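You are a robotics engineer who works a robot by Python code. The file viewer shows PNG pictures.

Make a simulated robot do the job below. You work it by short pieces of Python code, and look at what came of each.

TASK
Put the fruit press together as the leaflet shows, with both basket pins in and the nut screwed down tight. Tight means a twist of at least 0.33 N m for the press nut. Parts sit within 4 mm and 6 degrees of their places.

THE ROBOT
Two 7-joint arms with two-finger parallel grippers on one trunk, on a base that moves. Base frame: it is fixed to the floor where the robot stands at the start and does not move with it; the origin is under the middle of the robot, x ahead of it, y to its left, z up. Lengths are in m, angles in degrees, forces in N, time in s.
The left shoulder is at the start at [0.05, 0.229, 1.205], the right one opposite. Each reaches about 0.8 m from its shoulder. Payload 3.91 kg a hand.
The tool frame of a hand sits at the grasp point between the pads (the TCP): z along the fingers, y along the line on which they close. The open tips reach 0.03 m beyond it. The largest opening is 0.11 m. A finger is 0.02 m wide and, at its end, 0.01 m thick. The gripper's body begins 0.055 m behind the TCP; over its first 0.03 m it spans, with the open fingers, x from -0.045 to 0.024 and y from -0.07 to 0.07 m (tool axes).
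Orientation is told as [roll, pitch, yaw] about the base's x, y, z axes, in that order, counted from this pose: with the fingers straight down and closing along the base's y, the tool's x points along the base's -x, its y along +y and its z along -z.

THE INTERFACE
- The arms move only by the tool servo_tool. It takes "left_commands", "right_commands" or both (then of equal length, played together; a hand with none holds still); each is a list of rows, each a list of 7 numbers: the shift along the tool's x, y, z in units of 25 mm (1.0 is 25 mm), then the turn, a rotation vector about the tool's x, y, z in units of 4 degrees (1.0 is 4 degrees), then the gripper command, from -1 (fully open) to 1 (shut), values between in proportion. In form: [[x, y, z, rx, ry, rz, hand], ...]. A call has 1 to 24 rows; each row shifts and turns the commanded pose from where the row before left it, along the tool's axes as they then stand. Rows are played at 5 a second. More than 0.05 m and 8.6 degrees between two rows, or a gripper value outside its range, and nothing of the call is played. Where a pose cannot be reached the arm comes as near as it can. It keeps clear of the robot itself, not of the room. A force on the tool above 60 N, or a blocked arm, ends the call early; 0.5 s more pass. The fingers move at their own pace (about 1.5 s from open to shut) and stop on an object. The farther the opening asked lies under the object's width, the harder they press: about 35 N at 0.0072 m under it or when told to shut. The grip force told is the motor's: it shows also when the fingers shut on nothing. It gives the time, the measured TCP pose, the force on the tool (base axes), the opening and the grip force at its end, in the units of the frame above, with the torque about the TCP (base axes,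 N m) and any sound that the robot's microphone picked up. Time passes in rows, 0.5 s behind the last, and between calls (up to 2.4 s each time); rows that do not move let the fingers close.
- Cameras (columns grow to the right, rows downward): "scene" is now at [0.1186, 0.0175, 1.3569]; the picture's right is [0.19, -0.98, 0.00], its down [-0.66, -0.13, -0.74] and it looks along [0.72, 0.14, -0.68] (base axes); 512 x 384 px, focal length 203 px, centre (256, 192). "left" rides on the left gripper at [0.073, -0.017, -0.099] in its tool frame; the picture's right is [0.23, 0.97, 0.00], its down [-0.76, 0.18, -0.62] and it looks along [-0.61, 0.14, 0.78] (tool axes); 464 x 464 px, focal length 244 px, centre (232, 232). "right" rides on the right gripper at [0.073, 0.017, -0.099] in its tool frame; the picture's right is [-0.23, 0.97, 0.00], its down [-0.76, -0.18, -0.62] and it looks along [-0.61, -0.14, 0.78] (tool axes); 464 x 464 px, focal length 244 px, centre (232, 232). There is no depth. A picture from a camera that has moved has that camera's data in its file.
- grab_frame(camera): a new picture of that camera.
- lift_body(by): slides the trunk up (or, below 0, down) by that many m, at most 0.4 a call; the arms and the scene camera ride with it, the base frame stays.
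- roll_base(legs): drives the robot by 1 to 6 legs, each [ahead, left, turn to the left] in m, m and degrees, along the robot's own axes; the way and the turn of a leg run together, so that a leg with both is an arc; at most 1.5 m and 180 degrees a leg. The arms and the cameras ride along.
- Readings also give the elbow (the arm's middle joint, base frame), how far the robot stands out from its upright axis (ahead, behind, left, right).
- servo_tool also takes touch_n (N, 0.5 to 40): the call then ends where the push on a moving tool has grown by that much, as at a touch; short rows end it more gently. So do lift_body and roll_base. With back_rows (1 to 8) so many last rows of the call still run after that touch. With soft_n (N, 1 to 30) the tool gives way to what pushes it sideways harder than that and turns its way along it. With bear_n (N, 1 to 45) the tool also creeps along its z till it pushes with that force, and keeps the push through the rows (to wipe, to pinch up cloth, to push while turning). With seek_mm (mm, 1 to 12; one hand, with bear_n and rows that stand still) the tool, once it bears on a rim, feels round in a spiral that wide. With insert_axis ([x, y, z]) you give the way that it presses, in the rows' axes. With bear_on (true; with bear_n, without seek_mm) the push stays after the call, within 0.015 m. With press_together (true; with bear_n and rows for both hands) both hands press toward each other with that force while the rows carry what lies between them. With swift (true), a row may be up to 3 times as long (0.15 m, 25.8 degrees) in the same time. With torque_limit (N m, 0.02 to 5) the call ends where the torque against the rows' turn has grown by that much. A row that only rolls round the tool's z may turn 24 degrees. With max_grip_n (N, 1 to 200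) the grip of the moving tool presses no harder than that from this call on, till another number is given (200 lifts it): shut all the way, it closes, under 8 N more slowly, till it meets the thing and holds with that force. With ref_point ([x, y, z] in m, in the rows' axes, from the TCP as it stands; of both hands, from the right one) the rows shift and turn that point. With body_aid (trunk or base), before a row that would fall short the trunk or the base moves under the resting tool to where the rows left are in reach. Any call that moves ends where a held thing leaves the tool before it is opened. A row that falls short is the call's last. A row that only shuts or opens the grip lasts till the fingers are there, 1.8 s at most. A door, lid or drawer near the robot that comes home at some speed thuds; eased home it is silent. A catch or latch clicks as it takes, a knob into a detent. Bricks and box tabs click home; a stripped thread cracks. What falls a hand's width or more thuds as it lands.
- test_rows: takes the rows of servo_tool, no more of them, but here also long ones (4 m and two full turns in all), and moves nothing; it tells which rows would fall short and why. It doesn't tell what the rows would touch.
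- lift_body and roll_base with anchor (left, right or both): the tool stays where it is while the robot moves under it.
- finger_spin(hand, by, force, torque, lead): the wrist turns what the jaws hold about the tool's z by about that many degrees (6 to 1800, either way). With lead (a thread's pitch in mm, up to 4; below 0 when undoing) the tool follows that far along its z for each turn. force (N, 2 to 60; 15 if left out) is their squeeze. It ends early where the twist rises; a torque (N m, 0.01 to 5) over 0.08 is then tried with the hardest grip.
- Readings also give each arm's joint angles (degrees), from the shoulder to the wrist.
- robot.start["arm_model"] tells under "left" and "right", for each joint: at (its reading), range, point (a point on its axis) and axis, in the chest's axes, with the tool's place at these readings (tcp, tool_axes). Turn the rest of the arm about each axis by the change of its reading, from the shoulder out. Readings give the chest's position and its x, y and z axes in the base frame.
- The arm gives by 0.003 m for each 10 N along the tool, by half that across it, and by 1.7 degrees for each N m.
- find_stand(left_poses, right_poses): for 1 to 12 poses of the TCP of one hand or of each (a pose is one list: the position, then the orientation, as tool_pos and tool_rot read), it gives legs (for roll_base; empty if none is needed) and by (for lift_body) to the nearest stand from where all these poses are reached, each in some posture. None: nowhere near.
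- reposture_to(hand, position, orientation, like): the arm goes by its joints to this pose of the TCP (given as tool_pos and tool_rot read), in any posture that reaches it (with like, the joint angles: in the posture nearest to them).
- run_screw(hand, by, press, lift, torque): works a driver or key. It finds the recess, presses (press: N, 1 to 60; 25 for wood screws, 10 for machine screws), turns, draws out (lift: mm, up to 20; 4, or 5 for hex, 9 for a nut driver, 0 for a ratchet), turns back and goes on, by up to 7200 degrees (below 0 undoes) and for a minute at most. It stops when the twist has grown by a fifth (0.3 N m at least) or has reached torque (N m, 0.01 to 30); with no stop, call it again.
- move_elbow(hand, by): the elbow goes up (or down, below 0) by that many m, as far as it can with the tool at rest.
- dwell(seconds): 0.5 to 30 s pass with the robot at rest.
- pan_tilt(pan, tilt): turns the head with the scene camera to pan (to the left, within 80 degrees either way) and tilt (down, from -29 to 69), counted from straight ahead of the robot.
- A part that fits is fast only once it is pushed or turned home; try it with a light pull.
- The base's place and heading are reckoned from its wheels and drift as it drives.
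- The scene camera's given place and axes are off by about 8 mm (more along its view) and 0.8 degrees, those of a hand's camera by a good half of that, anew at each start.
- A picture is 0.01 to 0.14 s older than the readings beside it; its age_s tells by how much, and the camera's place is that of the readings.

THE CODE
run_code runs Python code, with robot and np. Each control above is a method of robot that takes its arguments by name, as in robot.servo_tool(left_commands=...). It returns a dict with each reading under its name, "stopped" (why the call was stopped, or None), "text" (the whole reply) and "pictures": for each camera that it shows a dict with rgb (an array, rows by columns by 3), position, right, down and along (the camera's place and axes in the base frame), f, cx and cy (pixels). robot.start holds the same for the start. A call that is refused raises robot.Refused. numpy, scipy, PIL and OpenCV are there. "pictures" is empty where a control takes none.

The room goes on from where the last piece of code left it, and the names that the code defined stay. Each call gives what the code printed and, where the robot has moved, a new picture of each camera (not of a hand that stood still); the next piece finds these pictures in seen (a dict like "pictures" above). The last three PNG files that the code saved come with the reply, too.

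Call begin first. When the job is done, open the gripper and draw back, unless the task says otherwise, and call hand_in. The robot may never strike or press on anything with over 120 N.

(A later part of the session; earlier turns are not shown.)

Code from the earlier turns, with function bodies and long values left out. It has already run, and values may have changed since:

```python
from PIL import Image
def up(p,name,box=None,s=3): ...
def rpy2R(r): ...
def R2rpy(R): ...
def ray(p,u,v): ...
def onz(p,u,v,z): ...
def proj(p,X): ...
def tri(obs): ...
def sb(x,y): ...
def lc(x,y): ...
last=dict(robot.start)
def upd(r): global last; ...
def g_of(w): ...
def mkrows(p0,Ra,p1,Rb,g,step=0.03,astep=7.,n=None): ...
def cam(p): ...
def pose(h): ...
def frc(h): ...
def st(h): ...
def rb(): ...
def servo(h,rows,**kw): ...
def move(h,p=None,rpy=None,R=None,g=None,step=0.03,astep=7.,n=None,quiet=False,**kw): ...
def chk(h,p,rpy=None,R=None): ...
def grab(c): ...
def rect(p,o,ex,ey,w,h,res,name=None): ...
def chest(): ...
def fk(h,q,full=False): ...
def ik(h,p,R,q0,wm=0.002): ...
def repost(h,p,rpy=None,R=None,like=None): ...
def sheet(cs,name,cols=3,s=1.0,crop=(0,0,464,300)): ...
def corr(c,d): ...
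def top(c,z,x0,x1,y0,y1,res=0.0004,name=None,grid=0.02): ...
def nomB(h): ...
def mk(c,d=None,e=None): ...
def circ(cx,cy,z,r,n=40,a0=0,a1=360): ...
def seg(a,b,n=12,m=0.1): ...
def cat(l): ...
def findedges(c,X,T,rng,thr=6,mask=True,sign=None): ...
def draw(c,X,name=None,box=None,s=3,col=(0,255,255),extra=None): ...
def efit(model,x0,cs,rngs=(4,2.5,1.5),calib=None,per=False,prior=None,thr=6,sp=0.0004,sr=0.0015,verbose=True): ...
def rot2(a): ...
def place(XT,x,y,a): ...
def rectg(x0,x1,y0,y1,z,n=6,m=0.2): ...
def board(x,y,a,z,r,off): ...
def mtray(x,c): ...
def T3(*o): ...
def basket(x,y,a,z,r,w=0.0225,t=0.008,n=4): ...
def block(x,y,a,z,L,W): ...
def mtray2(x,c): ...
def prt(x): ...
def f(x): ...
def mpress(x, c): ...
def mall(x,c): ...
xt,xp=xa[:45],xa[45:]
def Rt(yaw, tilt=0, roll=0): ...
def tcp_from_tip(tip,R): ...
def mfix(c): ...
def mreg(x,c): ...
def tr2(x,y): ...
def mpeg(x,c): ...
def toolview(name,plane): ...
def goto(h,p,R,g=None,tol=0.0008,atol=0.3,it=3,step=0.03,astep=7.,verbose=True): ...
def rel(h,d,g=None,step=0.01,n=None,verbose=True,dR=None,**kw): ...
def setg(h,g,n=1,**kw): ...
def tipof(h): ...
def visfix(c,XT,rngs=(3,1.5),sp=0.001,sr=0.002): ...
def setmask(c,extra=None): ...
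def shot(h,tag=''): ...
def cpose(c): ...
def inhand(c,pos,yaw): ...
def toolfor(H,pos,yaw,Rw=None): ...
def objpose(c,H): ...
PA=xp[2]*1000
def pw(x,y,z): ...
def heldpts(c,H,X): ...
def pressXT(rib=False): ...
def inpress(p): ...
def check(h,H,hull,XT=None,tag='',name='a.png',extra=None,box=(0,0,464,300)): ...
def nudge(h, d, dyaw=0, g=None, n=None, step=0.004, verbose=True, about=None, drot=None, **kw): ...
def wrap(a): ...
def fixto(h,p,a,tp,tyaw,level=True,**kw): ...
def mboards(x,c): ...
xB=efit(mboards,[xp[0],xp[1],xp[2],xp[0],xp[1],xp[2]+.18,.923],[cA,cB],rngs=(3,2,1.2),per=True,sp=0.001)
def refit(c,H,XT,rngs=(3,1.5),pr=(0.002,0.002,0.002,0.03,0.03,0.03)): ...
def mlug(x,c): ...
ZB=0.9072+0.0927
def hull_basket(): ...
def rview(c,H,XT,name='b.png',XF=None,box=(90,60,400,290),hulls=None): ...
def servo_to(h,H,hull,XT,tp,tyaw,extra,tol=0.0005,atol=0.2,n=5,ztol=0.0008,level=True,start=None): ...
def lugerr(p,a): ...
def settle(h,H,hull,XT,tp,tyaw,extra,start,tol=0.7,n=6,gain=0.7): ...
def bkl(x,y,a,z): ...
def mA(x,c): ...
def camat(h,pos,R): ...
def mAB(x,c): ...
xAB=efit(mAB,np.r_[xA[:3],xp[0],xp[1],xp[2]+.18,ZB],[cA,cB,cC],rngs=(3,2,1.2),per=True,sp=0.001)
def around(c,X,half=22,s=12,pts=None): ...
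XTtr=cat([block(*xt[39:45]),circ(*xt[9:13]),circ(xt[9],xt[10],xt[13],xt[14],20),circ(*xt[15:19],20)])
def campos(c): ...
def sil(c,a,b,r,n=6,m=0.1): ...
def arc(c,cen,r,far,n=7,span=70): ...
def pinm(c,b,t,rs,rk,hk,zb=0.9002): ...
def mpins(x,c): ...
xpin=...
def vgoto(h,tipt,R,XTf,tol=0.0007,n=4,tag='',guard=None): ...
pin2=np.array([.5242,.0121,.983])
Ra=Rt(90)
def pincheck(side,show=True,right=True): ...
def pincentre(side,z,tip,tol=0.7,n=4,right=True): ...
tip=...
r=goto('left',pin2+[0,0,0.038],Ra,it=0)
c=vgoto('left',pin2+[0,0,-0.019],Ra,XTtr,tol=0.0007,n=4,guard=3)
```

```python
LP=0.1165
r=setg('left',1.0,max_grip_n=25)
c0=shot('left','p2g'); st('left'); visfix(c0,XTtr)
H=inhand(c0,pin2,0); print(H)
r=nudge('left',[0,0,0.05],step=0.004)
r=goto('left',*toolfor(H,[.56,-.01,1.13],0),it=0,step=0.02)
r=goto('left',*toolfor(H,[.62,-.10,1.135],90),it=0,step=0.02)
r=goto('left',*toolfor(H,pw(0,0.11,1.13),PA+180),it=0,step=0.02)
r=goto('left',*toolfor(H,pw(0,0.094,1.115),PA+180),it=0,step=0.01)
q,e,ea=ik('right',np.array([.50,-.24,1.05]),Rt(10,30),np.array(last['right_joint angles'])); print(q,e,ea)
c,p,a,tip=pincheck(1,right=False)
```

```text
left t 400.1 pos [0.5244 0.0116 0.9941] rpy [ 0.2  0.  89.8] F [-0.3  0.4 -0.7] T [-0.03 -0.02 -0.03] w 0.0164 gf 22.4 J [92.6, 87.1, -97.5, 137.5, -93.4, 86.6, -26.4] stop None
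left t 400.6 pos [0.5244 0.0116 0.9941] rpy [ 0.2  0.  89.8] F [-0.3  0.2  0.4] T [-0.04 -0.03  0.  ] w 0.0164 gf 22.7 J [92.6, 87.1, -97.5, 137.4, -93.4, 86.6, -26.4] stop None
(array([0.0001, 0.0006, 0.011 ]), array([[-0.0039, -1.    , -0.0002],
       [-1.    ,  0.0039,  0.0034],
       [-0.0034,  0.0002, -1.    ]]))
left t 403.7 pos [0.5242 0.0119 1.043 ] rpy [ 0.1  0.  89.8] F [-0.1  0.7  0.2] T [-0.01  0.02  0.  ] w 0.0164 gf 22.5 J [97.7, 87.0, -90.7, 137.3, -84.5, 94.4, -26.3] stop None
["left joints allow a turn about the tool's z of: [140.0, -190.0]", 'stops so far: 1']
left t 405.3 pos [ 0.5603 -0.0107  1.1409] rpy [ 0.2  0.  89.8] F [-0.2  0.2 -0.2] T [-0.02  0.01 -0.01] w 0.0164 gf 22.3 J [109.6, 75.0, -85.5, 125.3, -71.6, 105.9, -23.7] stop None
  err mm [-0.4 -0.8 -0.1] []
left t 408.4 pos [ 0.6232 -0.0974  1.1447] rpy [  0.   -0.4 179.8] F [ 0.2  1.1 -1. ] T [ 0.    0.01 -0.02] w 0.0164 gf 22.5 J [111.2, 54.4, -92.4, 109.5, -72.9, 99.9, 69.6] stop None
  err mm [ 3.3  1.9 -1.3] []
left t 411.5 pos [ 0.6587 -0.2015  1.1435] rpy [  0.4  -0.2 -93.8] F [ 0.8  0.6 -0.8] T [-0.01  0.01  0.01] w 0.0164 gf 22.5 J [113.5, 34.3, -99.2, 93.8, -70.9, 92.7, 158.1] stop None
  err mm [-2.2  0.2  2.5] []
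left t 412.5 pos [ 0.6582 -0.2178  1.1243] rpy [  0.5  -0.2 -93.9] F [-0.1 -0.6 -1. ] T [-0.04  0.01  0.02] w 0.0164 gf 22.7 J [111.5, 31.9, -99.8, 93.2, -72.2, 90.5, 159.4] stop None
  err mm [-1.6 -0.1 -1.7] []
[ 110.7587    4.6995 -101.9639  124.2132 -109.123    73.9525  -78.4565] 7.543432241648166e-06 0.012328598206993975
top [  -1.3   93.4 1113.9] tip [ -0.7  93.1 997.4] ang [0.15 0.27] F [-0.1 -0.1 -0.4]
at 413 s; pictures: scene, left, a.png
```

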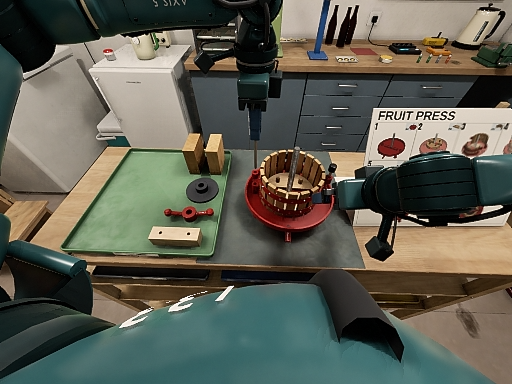

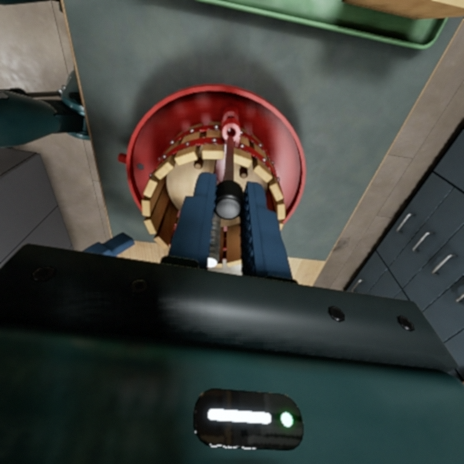

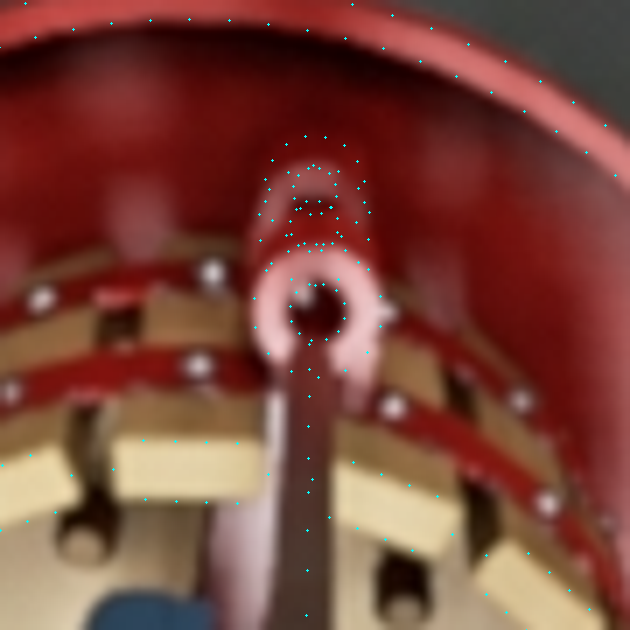

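```python
r=goto('right',[.51,-.41,1.05],Rt(5,33),it=0)
r=goto('right',[.535,-.26,1.05],Rt(12,33),it=0)
r=nudge('left',pw(0,0.0942,0.988)-tip,verbose=False,touch_n=2.5)
c,p,a,tip=pincheck(1)
tip=pincentre(1,0.988,tip)
```

```text
right t 413.9 pos [ 0.5091 -0.4129  1.0487] rpy [  0. -33.   5.] F [ 0.  -0.2  0.1] T [0.01 0.04 0.01] w 0.1099 gf 0.1 J [118.6, 38.8, -117.8, 140.0, -117.9, 63.8, -89.1] stop None
  err mm [-0.9 -2.9 -1.3] []
right t 415.5 pos [ 0.5338 -0.2563  1.0494] rpy [ -0.3 -32.7  11.7] F [ 0.8  0.3 -1. ] T [ 0.    0.01 -0.03] w 0.1099 gf 0.0 J [112.7, 7.8, -107.6, 122.2, -113.0, 67.0, -82.5] stop None
  err mm [-1.2  3.7 -0.6] []
top [  -0.1   94.9 1104.9] tip [  0.4  94.5 988.4] ang [0.16 0.27] F [ 0.2 -0.1 -1.3]
at 418 s; pictures: scene, right, left, a.png
```

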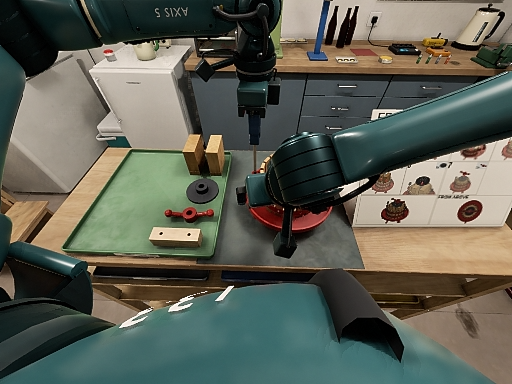

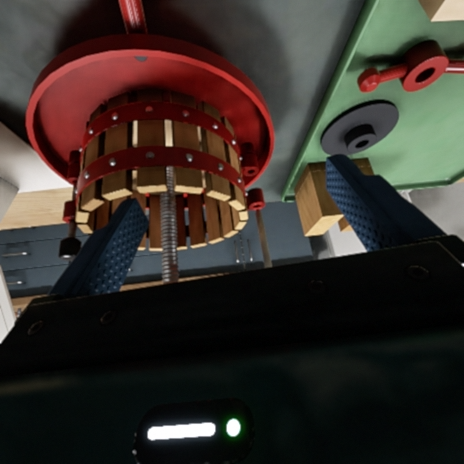

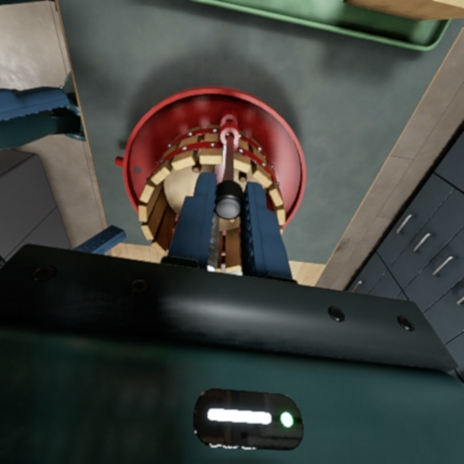

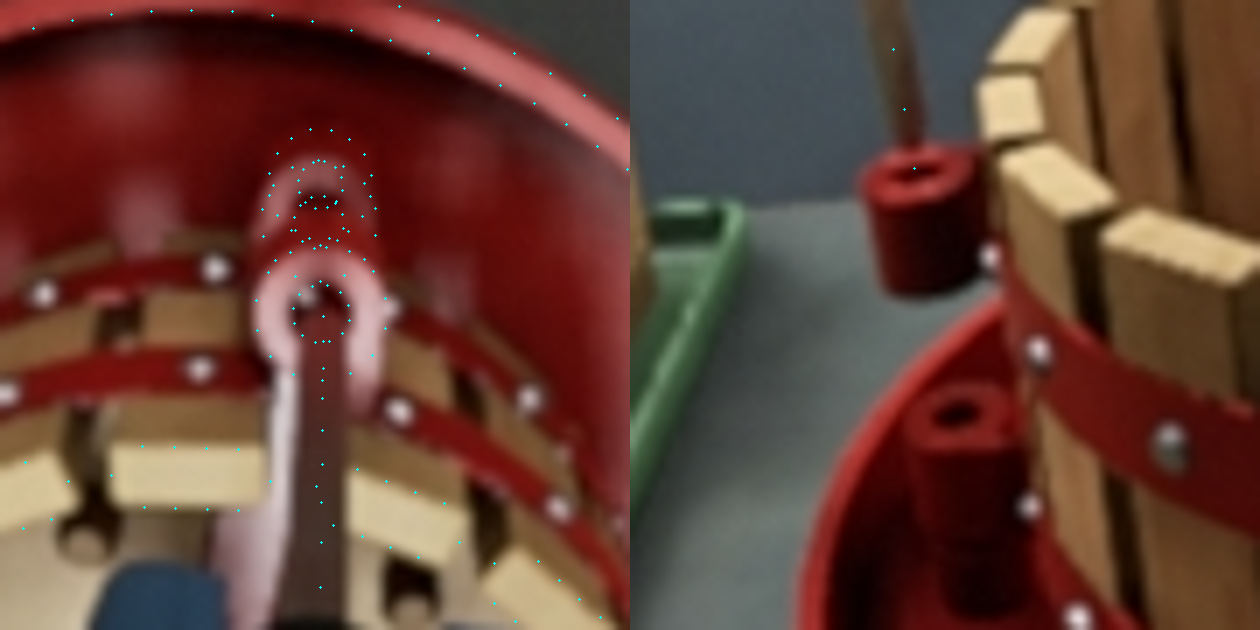

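```python
c,p,a,tip=pincheck(1,right=False)
for dz,stp in((-0.020,0.003),(-0.024,0.004),(-0.016,0.003),(-0.014,0.003),(-0.014,0.002)):
    r=nudge('left',np.r_[(pw(0,0.0940,0)-tip)[:2]*0.5,dz],step=stp,touch_n=3.5,verbose=False)
    c,p,a,tip=pincheck(1); print(r['stopped'])
    if r['stopped']: break
```

```text
top [  -0.1   94.9 1105. ] tip [  0.5  94.6 988.5] ang [0.16 0.26] F [-0.1  0.4 -1. ]
top [   0.4   93.9 1083.9] tip [  0.9  93.6 967.4] ang [0.13 0.26] F [ 0.2  0.5 -0.1]
None
top [  -0.7   94.3 1061.6] tip [ -0.1  93.9 945.1] ang [0.17 0.25] F [ 0.2 -0.6 -1.3]
None
top [   0.2   93.6 1045.3] tip [  0.8  93.3 928.9] ang [0.16 0.28] F [-0.8  0.1 -0.1]
None
top [  -0.3   95.2 1031.4] tip [  0.1  95.5 914.9] ang [-0.12  0.21] F [-0.9 -1.1  0.6]
None
top [  -0.7   93.8 1022.9] tip [ -0.3  94.2 906.4] ang [-0.21  0.23] F [0.4 0.  0.5]
stopped in row 7 (left hand): the force on the tool changed by as much as was asked; the commanded pose now lies on the row's line, as far along as the tool got
at 432 s; pictures: scene, left, a.png
```

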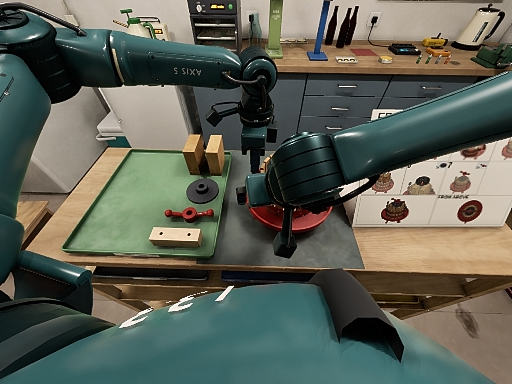

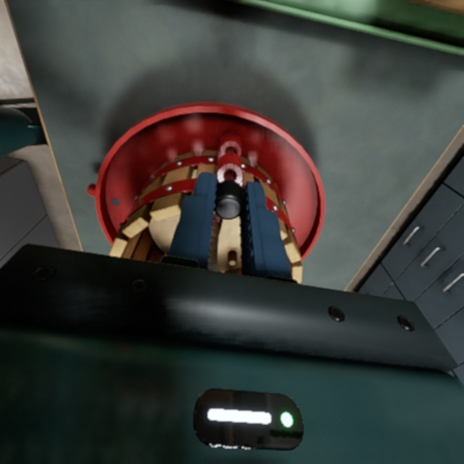

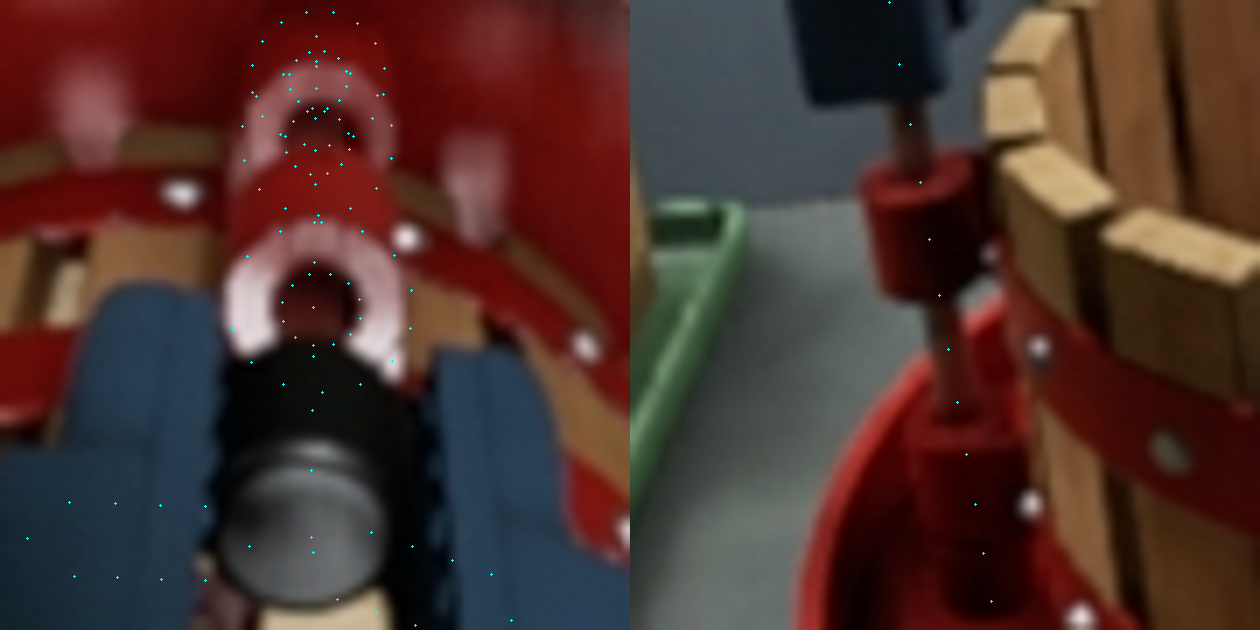

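```python
r=setg('left',g_of(0.032),n=3)
r=nudge('left',[0,0,0.03],step=0.008,verbose=False)
r=nudge('left',[0,0,0.08],step=0.02,verbose=False)
r=goto('right',[.50,-.38,1.08],Rt(5,25),it=0)
r=goto('right',[.46,-.54,1.12],Rt(0,10),it=0)
r=goto('left',[.66,-.24,1.14],Rt(180),it=0,g=-1)
R=Rt(180,-10); r=goto('left',camat('left',pw(0.03,0.0,1.235),R),R,it=0); cA=shot('left','in')
R=Rt(90,-10); r=goto('left',camat('left',pw(-0.01,-0.03,1.235),R),R,it=0); cB=shot('left','in')
def pegs(b,z=0.9232+0.0158,r=0.0032): return place(cat([circ(0.0315,sg*0.032,z,r,10) for sg in(1,-1)]),b[0],b[1],b[2]*1000)
def mIn(x,c): return cat([bkl(*x[:3],ZB),bkl(*x[3:6],ZB),pressXT(),board(*x[6:9],0.9232,xt[7],xt[8]),board(*x[9:12],0.9232,xt[7],xt[8]),circ(xp[0],xp[1],xp[10],xp[11],16)])
xI=efit(mIn,np.r_[xAB[:6],xB[:6]],[cA,cB],rngs=(3,2,1.2),per=True,sp=0.001)
for o in(0,3,6,9): print(inpress([xI[o],xI[o+1],0])[:2]*1000,xI[o+2]*1000-PA)
Image.fromarray(np.hstack([around(c_,pw(0,0,.94),110,3.2,np.vstack([mIn(xI,None)[0],pegs(xI[6:9])[0],pegs(xI[9:12])[0]])) for c_ in(cA,cB)])).save('a.png')
```

```text
left t 432.9 pos [ 0.6598 -0.2177  1.0336] rpy [  0.4   0.1 -93.5] F [ 0.5 -0.2  0.7] T [0.03 0.01 0.01] w 0.0327 gf 0.1 J [102.7, 32.3, -104.5, 96.4, -80.6, 81.4, 162.0] stop None
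right t 437.0 pos [ 0.5021 -0.3778  1.079 ] rpy [  0.3 -24.9   5.3] F [ 0.  -0.2 -0.7] T [ 0.    0.01 -0.03] w 0.1099 gf 0.1 J [119.2, 32.5, -108.4, 134.4, -99.5, 67.9, -94.5] stop None
  err mm [ 2.1  2.2 -1. ] []
right t 438.7 pos [ 0.4575 -0.5398  1.1215] rpy [ -0.  -10.2   0. ] F [-0.2  0.6  0.4] T [-0.02  0.03  0.  ] w 0.1099 gf 0.0 J [126.6, 65.1, -109.0, 131.0, -77.1, 84.8, -129.6] stop None
  err mm [-2.5  0.2  1.5] []
left t 441.7 pos [ 0.6609 -0.2438  1.1405] rpy [  0.2  -0.2 179.7] F [-0.3  0.8  0. ] T [ 0.03 -0.    0.  ] w 0.1096 gf 0.1 J [105.4, 27.5, -90.1, 88.2, -76.4, 97.2, 74.7] stop None
  err mm [ 0.9 -3.8  0.5] []
left t 442.9 pos [ 0.6289 -0.3252  1.1212] rpy [   0.1   10.1 -179.8] F [-0.6  0.  -0.4] T [ 0.02  0.03 -0.03] w 0.1096 gf 0.1 J [106.5, 15.2, -92.0, 90.1, -84.1, 92.0, 88.2] stop None
  err mm [-1.7  2.2 -1.9] []
left t 446.4 pos [ 0.6282 -0.2881  1.1239] rpy [-0.2  9.8 90. ] F [-0.3 -0.2 -0.2] T [-0.02 -0.02  0.05] w 0.1096 gf 0.0 J [99.2, 26.7, -82.8, 94.6, -79.7, 90.8, -7.1] stop None
  err mm [-0.7 -1.5  0.8] []
rng 3 n 1183 med 0.217 inl 0.87
rng 2 n 1144 med 0.199 inl 0.93
rng 1.2 n 1075 med 0.189 inl 1.0
[-0.2162  0.6438] 0.2240234319540204
[0.0662 0.5556] 180.14386028179987
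[-0.287   0.2285] -0.012733187011716218
[1.2098 0.478 ] 180.1071249223375
at 447 s; pictures: scene, right, left, a.png
```

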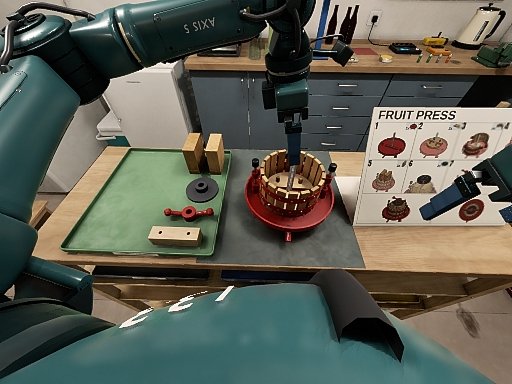

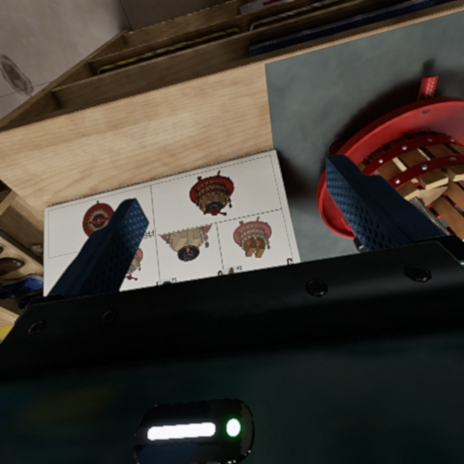

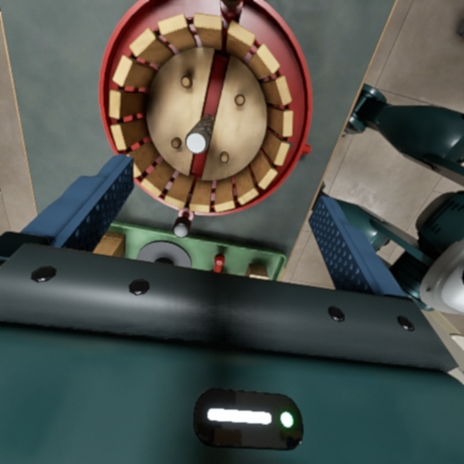

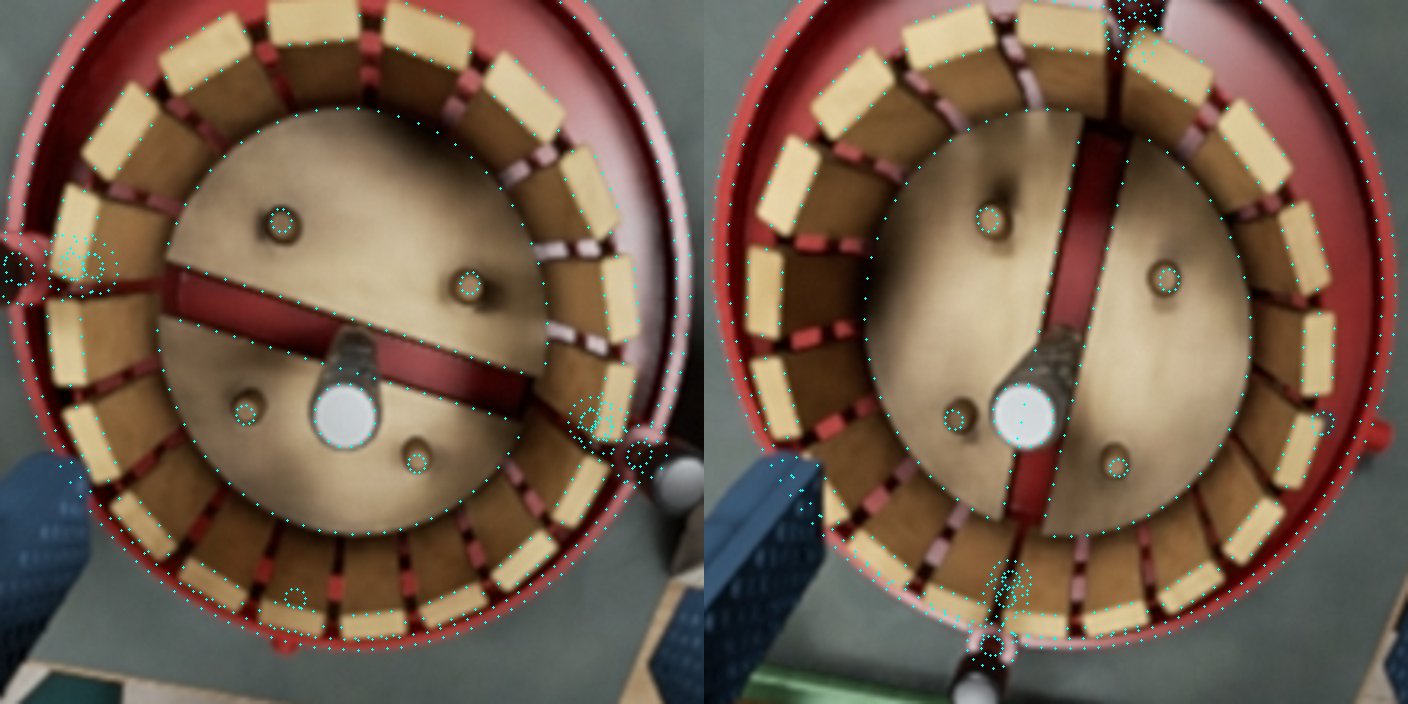

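```python
XTA2=bkl(*xI[:3],ZB);XTB2=bkl(*xI[3:6],ZB); XTall=cat([pressXT(),XTA2,XTB2])
blk1=np.array([xt[30],xt[31],xt[36]]); blk2=np.array([xt[33],xt[34],xt[36]])
def blkXT(x,y,a,z=None,n=10): return place(rectg(-xt[37]/2,xt[37]/2,-xt[38]/2,xt[38]/2,xt[36] if z is None else z,n,0.1),x,y,a*1000)
XTb12=cat([blkXT(*xt[30:33]),blkXT(*xt[33:36]),circ(*xt[9:13]),circ(xt[9],xt[10],xt[13],xt[14],20)])
Ra=Rt(90+xt[32]*1000)
r=goto('left',[.74,-.14,1.13],Ra,it=0)
r=goto('left',blk1+[0,0,0.09],Ra,it=0)
r=goto('left',blk1+[0,0,0.042],Ra,it=0)
c=vgoto('left',blk1+[0,0,0.01],Ra,XTb12,tol=0.0015,n=1)
c=vgoto('left',blk1+[0,0,-0.017],Ra,XTb12,tol=0.001,n=3,guard=3)
draw(c,XTb12[0],'a.png',s=3);
```

```text
left t 448.9 pos [ 0.7418 -0.137   1.1284] rpy [ 0.3 -0.2 89.4] F [-0.  -0.6 -0.6] T [ 0.02  0.01 -0.02] w 0.1096 gf 0.1 J [101.6, 37.3, -87.1, 77.2, -82.9, 102.0, -36.1] stop None
  err mm [ 1.8  3.  -1.6] []
left t 450.1 pos [ 0.8087 -0.0869  1.0565] rpy [ 0.1 -0.2 89.6] F [-0.6 -0.2  0. ] T [-0.02 -0.01 -0.01] w 0.1096 gf 0.0 J [94.6, 36.3, -89.6, 61.2, -88.4, 94.6, -52.0] stop None
  err mm [ 0.4 -3.9  1.8] []
left t 450.8 pos [ 0.8094 -0.0812  1.0071] rpy [ 0.   0.2 89.5] F [0.3 0.1 0.5] T [ 0.01  0.01 -0.01] w 0.1096 gf 0.0 J [90.6, 37.4, -92.1, 61.9, -88.5, 88.5, -52.5] stop None
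  err mm [1.  1.7 0.4] []
  tip err [1.3 1.4 4.5] [-0.2   0.02 -0.  ] F [-0.1 -0.3 -1. ]
  tip err [ 0.3 -1.3 -1.7] [-0.19  0.02 -0.03] F [ 0.5  0.4 -0.4]
  tip err [ 0.3 -1.3 25.4] [-0.2   0.02 -0.02] F [ 0.3 -0.3  0.2]
  tip err [-0.   0.4 -0.6] [-0.19  0.03  0.01] F [0.1 0.6 0.6]
at 455 s; pictures: scene, left, a.png
```

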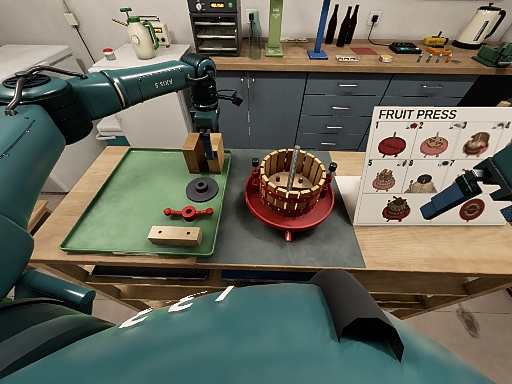

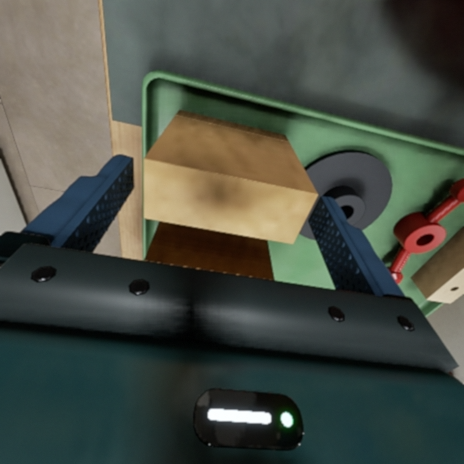

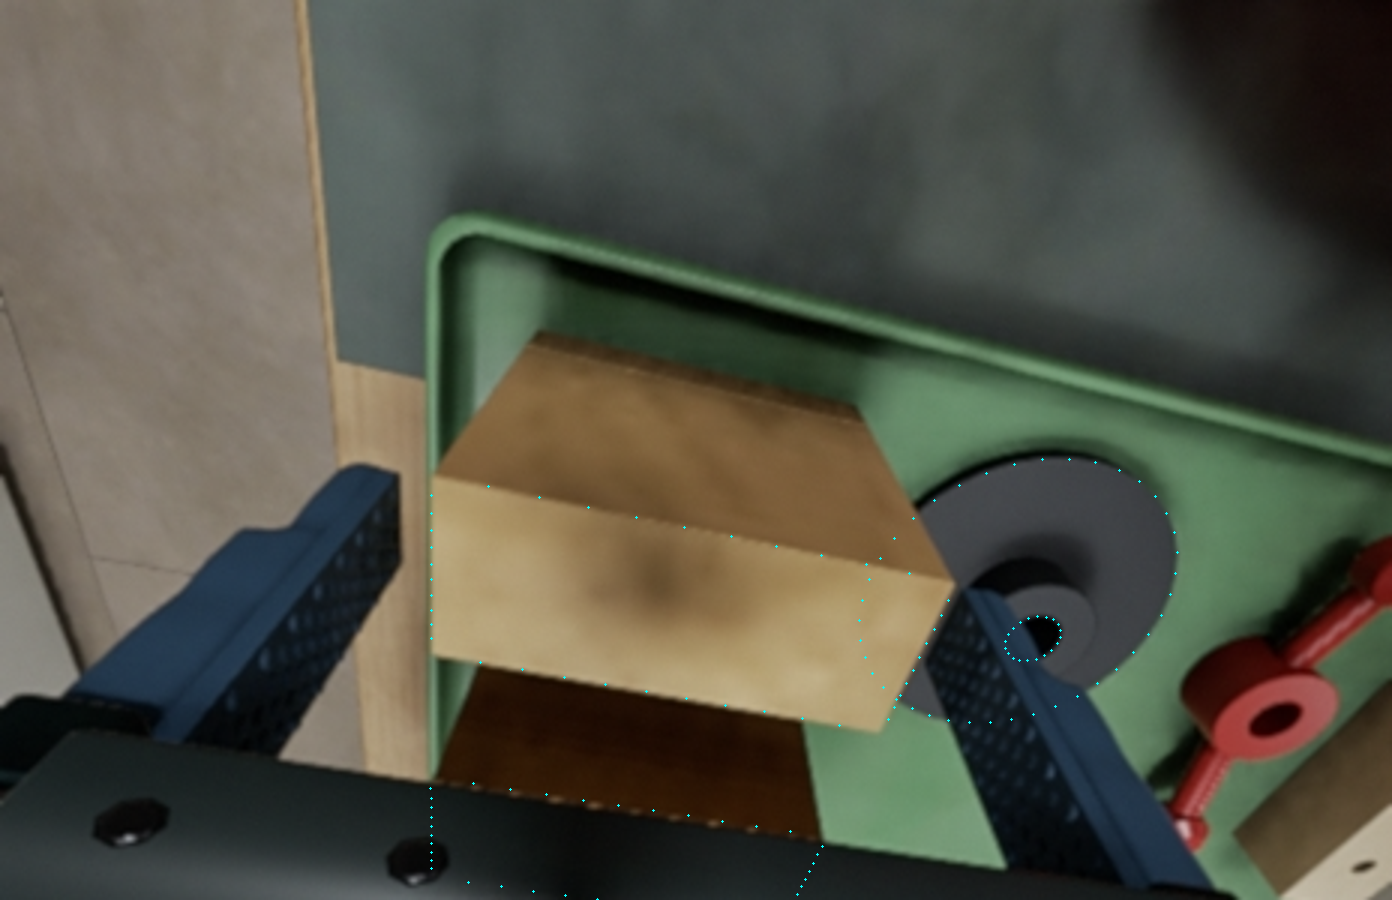

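```python
r=setg('left',1.0,max_grip_n=35)
c0=shot('left','k1g'); st('left'); visfix(c0,XTb12)
H=inhand(c0,blk1,xt[32]*1000)
BLK=cat([blkXT(0,0,0,0),seg([-.045,-.018,-.098],[.045,-.018,-.098],10),seg([-.045,-.018,0],[-.045,-.018,-.098],8),seg([.045,-.018,0],[.045,-.018,-.098],8)])
HK=[np.array([[x,y,z] for x in(-.0455,.0455) for y in(-.018,.018) for z in(0,-.098)])]
r=nudge('left',[0,0,0.04],step=0.008)
c=shot('left','k1g'); H1=refit(c,H,BLK)
r=goto('left',*toolfor(H,[.79,-.085,1.15],0),it=0,step=0.025)
r=goto('left',*toolfor(H,[.72,-.15,1.185],-1),it=0,step=0.025)
r=goto('left',*toolfor(H,pw(0,-0.036,1.185),PA),it=0,step=0.025)
r=goto('left',*toolfor(H,pw(0,-0.034,1.125),PA),it=0,step=0.015)
c,p,a=check('left',H,HK,XTall,extra=[BLK[0]])
```

```text
left t 456.2 pos [ 0.8075 -0.0825  0.9763] rpy [-0.5  0.3 89.5] F [-0.4 -0.7  0.5] T [ 0.04 -0.05 -0.01] w 0.0895 gf 34.5 J [87.5, 37.6, -92.7, 62.6, -89.9, 84.8, -51.9] stop None
left t 456.8 pos [ 0.8075 -0.0825  0.9763] rpy [-0.5  0.3 89.5] F [-0.4 -0.   0.5] T [-0.01 -0.06 -0.01] w 0.0895 gf 34.7 J [87.4, 37.6, -92.7, 62.6, -89.9, 84.8, -51.9] stop None
left t 458.3 pos [ 0.8071 -0.081   1.0142] rpy [-0.4  0.3 89.6] F [-0.1  0.4 -1.9] T [0.04 0.   0.02] w 0.0895 gf 34.3 J [91.0, 38.0, -91.5, 63.3, -88.8, 89.1, -51.6] stop None
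["left joints allow a turn about the tool's z of: [120.0, -220.0]", 'stops so far: 1']
rng 3 n 45 med 0.176 inl 0.91
rng 1.5 n 42 med 0.145 inl 0.98
in-hand shift [-1.51  0.15 -0.24] [-0.33 -0.7  -0.4 ]
left t 460.4 pos [ 0.7889 -0.0847  1.1615] rpy [-0.4  0.3 89.6] F [-0.6 -0.5 -1.7] T [-0.02  0.01 -0.02] w 0.0895 gf 34.6 J [104.5, 36.8, -87.1, 62.4, -84.9, 105.2, -50.3] stop None
  err mm [ 0.3 -0.8  0.2] []
left t 461.8 pos [ 0.7199 -0.1519  1.1973] rpy [-0.4  0.2 89.1] F [ 0.2 -0.8 -1.6] T [ 0.01 -0.01  0.  ] w 0.0895 gf 34.2 J [110.6, 35.2, -88.8, 77.1, -76.5, 105.9, -33.5] stop None
  err mm [ 1.3 -3.   1. ] []
left t 464.1 pos [ 0.6496 -0.3443  1.1958] rpy [-0.3  0.3 86.5] F [ 0.5 -0.4 -2.9] T [0.03 0.01 0.01] w 0.0895 gf 35.0 J [110.6, 7.9, -87.3, 67.6, -73.1, 102.1, -18.0] stop None
  err mm [-1.8  1.8 -0.5] []
left t 465.3 pos [ 0.6517 -0.3404  1.1372] rpy [-0.8  0.4 86.5] F [-0.1 -0.5 -2.7] T [ 0.01 -0.02  0.  ] w 0.0895 gf 34.7 J [105.3, 10.3, -90.0, 73.6, -76.9, 96.2, -16.0] stop None
  err mm [0.2 3.7 0.9] []
e [ 0.5 -0.2  0.2] [-0.06  0.03 -0.02] obj in press [   1.   -30.1 1126.1] ang [-0.09 -0.4  -0.06]
at 466 s; pictures: scene, left, a.png
```

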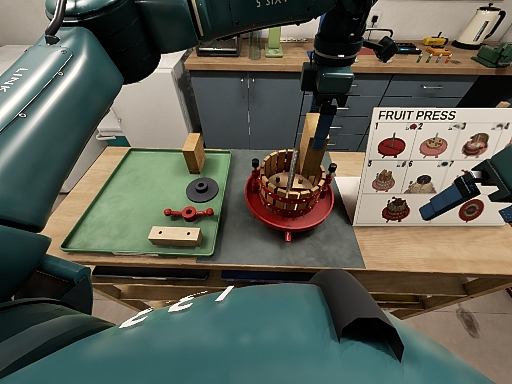

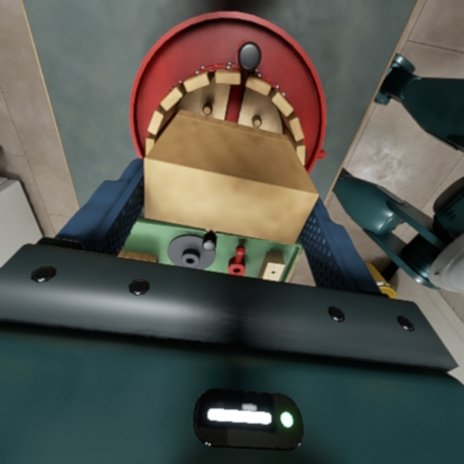

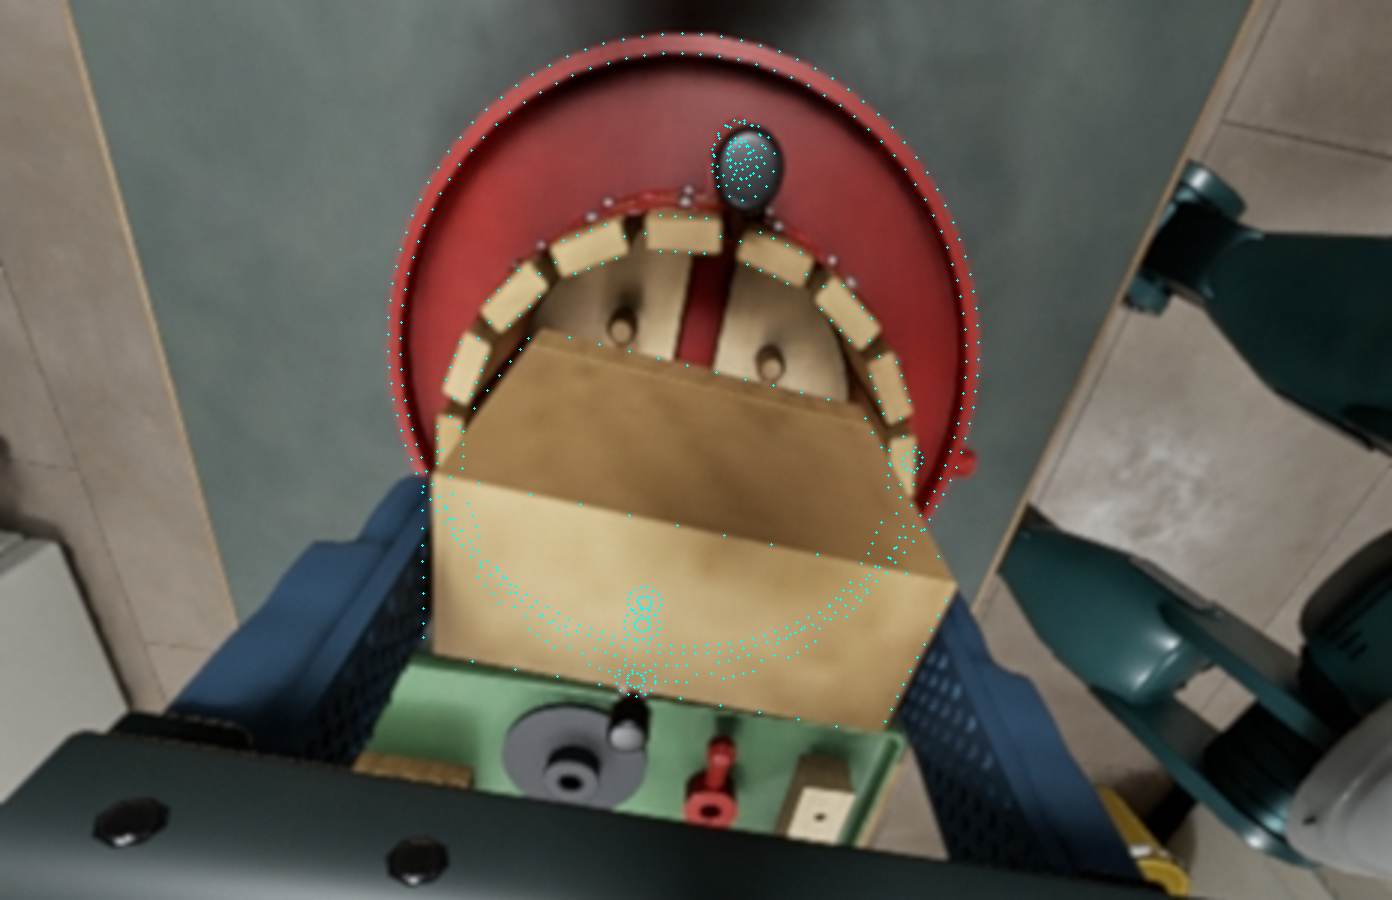

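```python
setmask(c); H=refit(c,H1,BLK,rngs=(2,1.2)); p,a=objpose(c,H); print(inpress(p)*1000,a)
tgt1=pw(0.00045,-0.0317,0)
r=fixto('left',p,a,tgt1+[0,0,1.103],PA,verbose=False)
c,p,a=check('left',H,HK,XTall,extra=[BLK[0]])
r=fixto('left',p,a,tgt1+[0,0,1.043],PA,level=False,verbose=False,touch_n=3); st('left')
c,p,a=check('left',H,HK,XTall,extra=[BLK[0]])
```

```text
rng 2 n 45 med 0.11 inl 0.93
rng 1.2 n 44 med 0.114 inl 0.98
in-hand shift [ 0.12  0.15 -0.4 ] [0.13 0.31 0.14]
[  -0.4209  -29.8386 1125.429 ] [-0.288  -0.796  -3.7935]
e [-0.5  0.5 -0.1] [-0.04 -0.02 -0.  ] obj in press [   1.5  -33.8 1104.5] ang [ 0.13  0.36 -0.2 ]
left t 471.4 pos [ 0.6556 -0.3439  1.0548] rpy [ 0.3 -0.1 87.1] F [-0.8  0.2 -1. ] T [-0.02  0.02  0.01] w 0.0895 gf 35.1 J [97.8, 10.6, -94.1, 75.9, -81.7, 89.4, -14.5] stop None
e [-2.1  0.5 -0.1] [-0.03 -0.02 -0.05] obj in press [   0.4  -32.9 1043. ] ang [0.04 0.36 0.35]
at 472 s; pictures: scene, left, a.png
```

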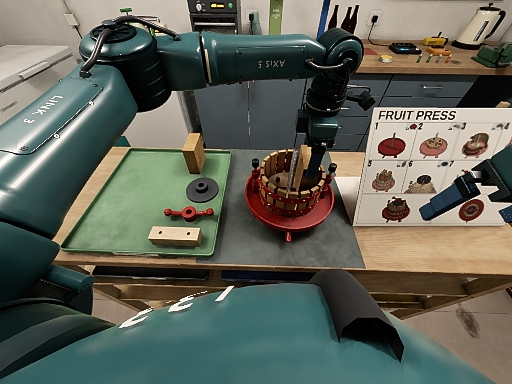

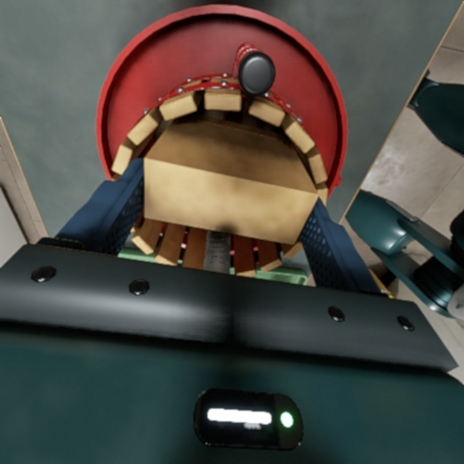

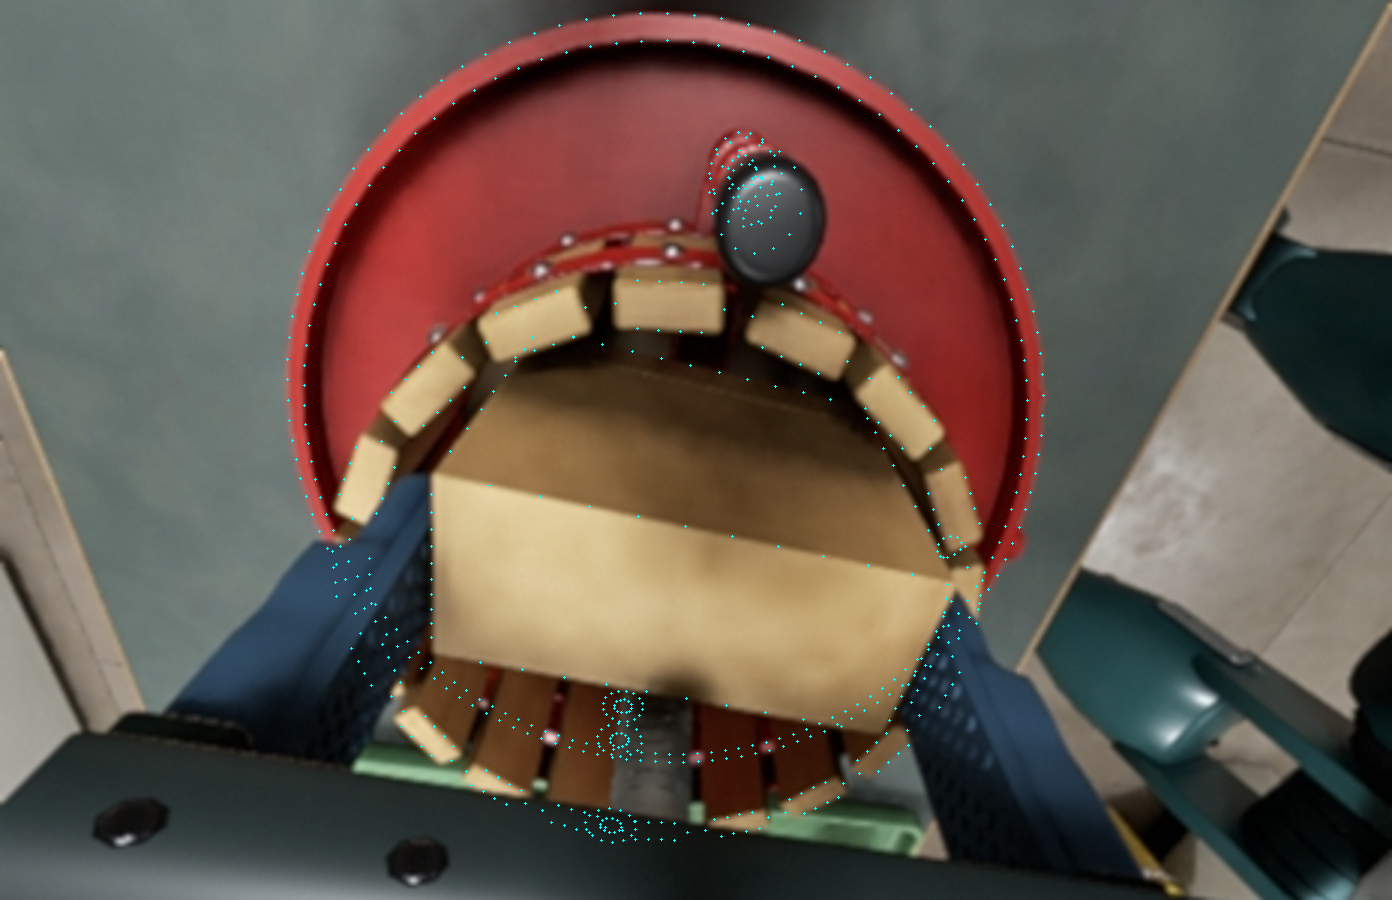

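```python
def bot(c): return heldpts(c,H,[[0,0,-.098]])[0]
d=tgt1-bot(c); d[2]=-0.004
r=nudge('left',d,dyaw=-0.25,about=bot(c),verbose=False,touch_n=3); print(r['stopped'])
c,p,a=check('left',H,HK,XTall,extra=[BLK[0]]); print('bottom',inpress(bot(c))*1000)
d=(tgt1-bot(c))*0.5; d[2]=-0.010
r=nudge('left',d,step=0.002,verbose=False,touch_n=3); print(r['stopped'])
c,p,a=check('left',H,HK,XTall,extra=[BLK[0]]); print('bottom',inpress(bot(c))*1000)
if not r['stopped']:
    d=(tgt1-bot(c))*0.5; d[2]=-0.012
    r=nudge('left',d,step=0.002,verbose=False,touch_n=4); print(r['stopped'])
    c,p,a=check('left',H,HK,XTall,extra=[BLK[0]]); print('bottom',inpress(bot(c))*1000)
st('left')
```

```text
None
e [-0.9 -0.1  1.1] [-0.   -0.11 -0.06] obj in press [   1.7  -30.7 1038.6] ang [ 0.08  0.36 -0.16]
bottom [  1.0652 -30.5331 940.6405]
None
e [-0.7  1.1  0.1] [-0.01 -0.1  -0.06] obj in press [   1.7  -31.9 1029.4] ang [ 0.07  0.38 -0.16]
bottom [  1.0458 -31.7569 931.3989]
stopped in row 6 (left hand): the force on the tool changed by as much as was asked; the commanded pose now lies on the row's line, as far along as the tool got
e [-0.6 -0.4 -0.3] [-0.04 -0.04  0.  ] obj in press [   0.6  -31.8 1023.1] ang [-0.06  0.23 -0.3 ]
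bottom [  0.1978 -31.8892 925.1369]
left t 477.5 pos [ 0.6543 -0.342   1.0354] rpy [ 0.2  0.1 86.4] F [-0.2  0.9 -2.1] T [ 0.01 -0.04 -0.03] w 0.0895 gf 34.6 J [96.0, 11.0, -95.1, 76.8, -83.2, 87.4, -14.7] stop None
at 478 s; pictures: scene, left, a.png
```

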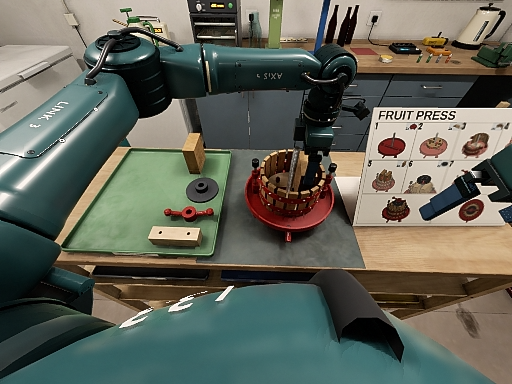

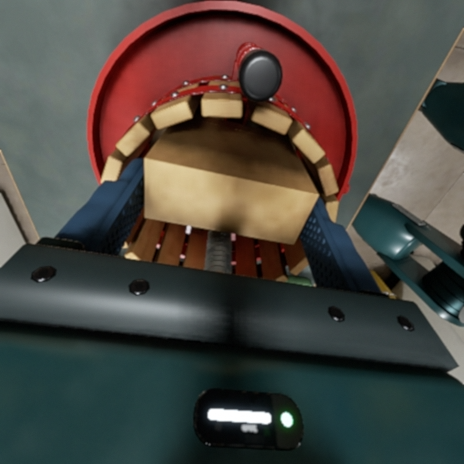

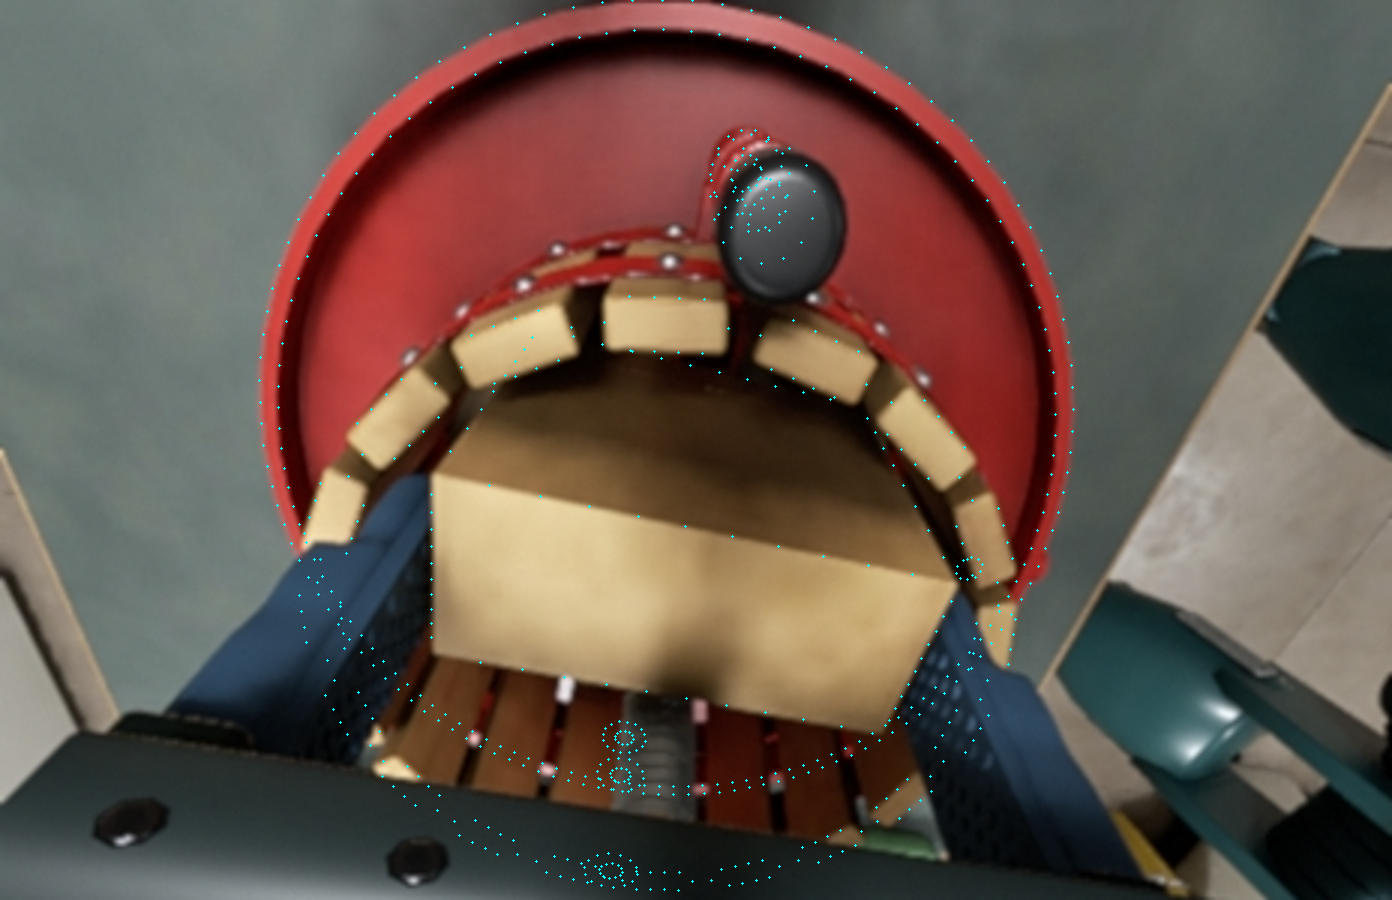

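```python
r=nudge('left',[0,0,-0.005],step=0.001,touch_n=8); 
c,p,a=check('left',H,HK,XTall,extra=[BLK[0]]); print('bottom',inpress(bot(c))*1000); st('left')
```

```text
left t 479.2 pos [ 0.6542 -0.3422  1.0351] rpy [-0.   0.2 86.3] F [-0.8 -0.1  0. ] T [-0.   -0.09  0.03] w 0.0895 gf 34.2 J [95.9, 11.0, -95.1, 76.9, -83.4, 87.3, -14.6] stop stopped in row 5 (left hand): the force on the tool changed by as much as was asked; the commanded pose now lies on the row's line, as far along as the tool got
["left joints allow a turn about the tool's z of: [150.0, -190.0]", 'stops so far: 1', "stopped in row 5 (left hand): the force on the tool changed by as much as was asked; the commanded pose now lies on the row's line, as far along as the tool got"]
e [-0.6 -0.4 -0.4] [-0.01 -0.04  0.02] obj in press [   0.5  -31.9 1022.8] ang [-0.13  0.04 -0.38]
bottom [  0.3961 -32.1592 924.8274]
left t 479.7 pos [ 0.6542 -0.3422  1.0351] rpy [-0.   0.2 86.3] F [-0.1  1.3  0.4] T [-0.   -0.09 -0.01] w 0.0895 gf 35.3 J [95.9, 11.0, -95.1, 76.9, -83.4, 87.3, -14.6] stop None
at 480 s; pictures: scene, a.png
```

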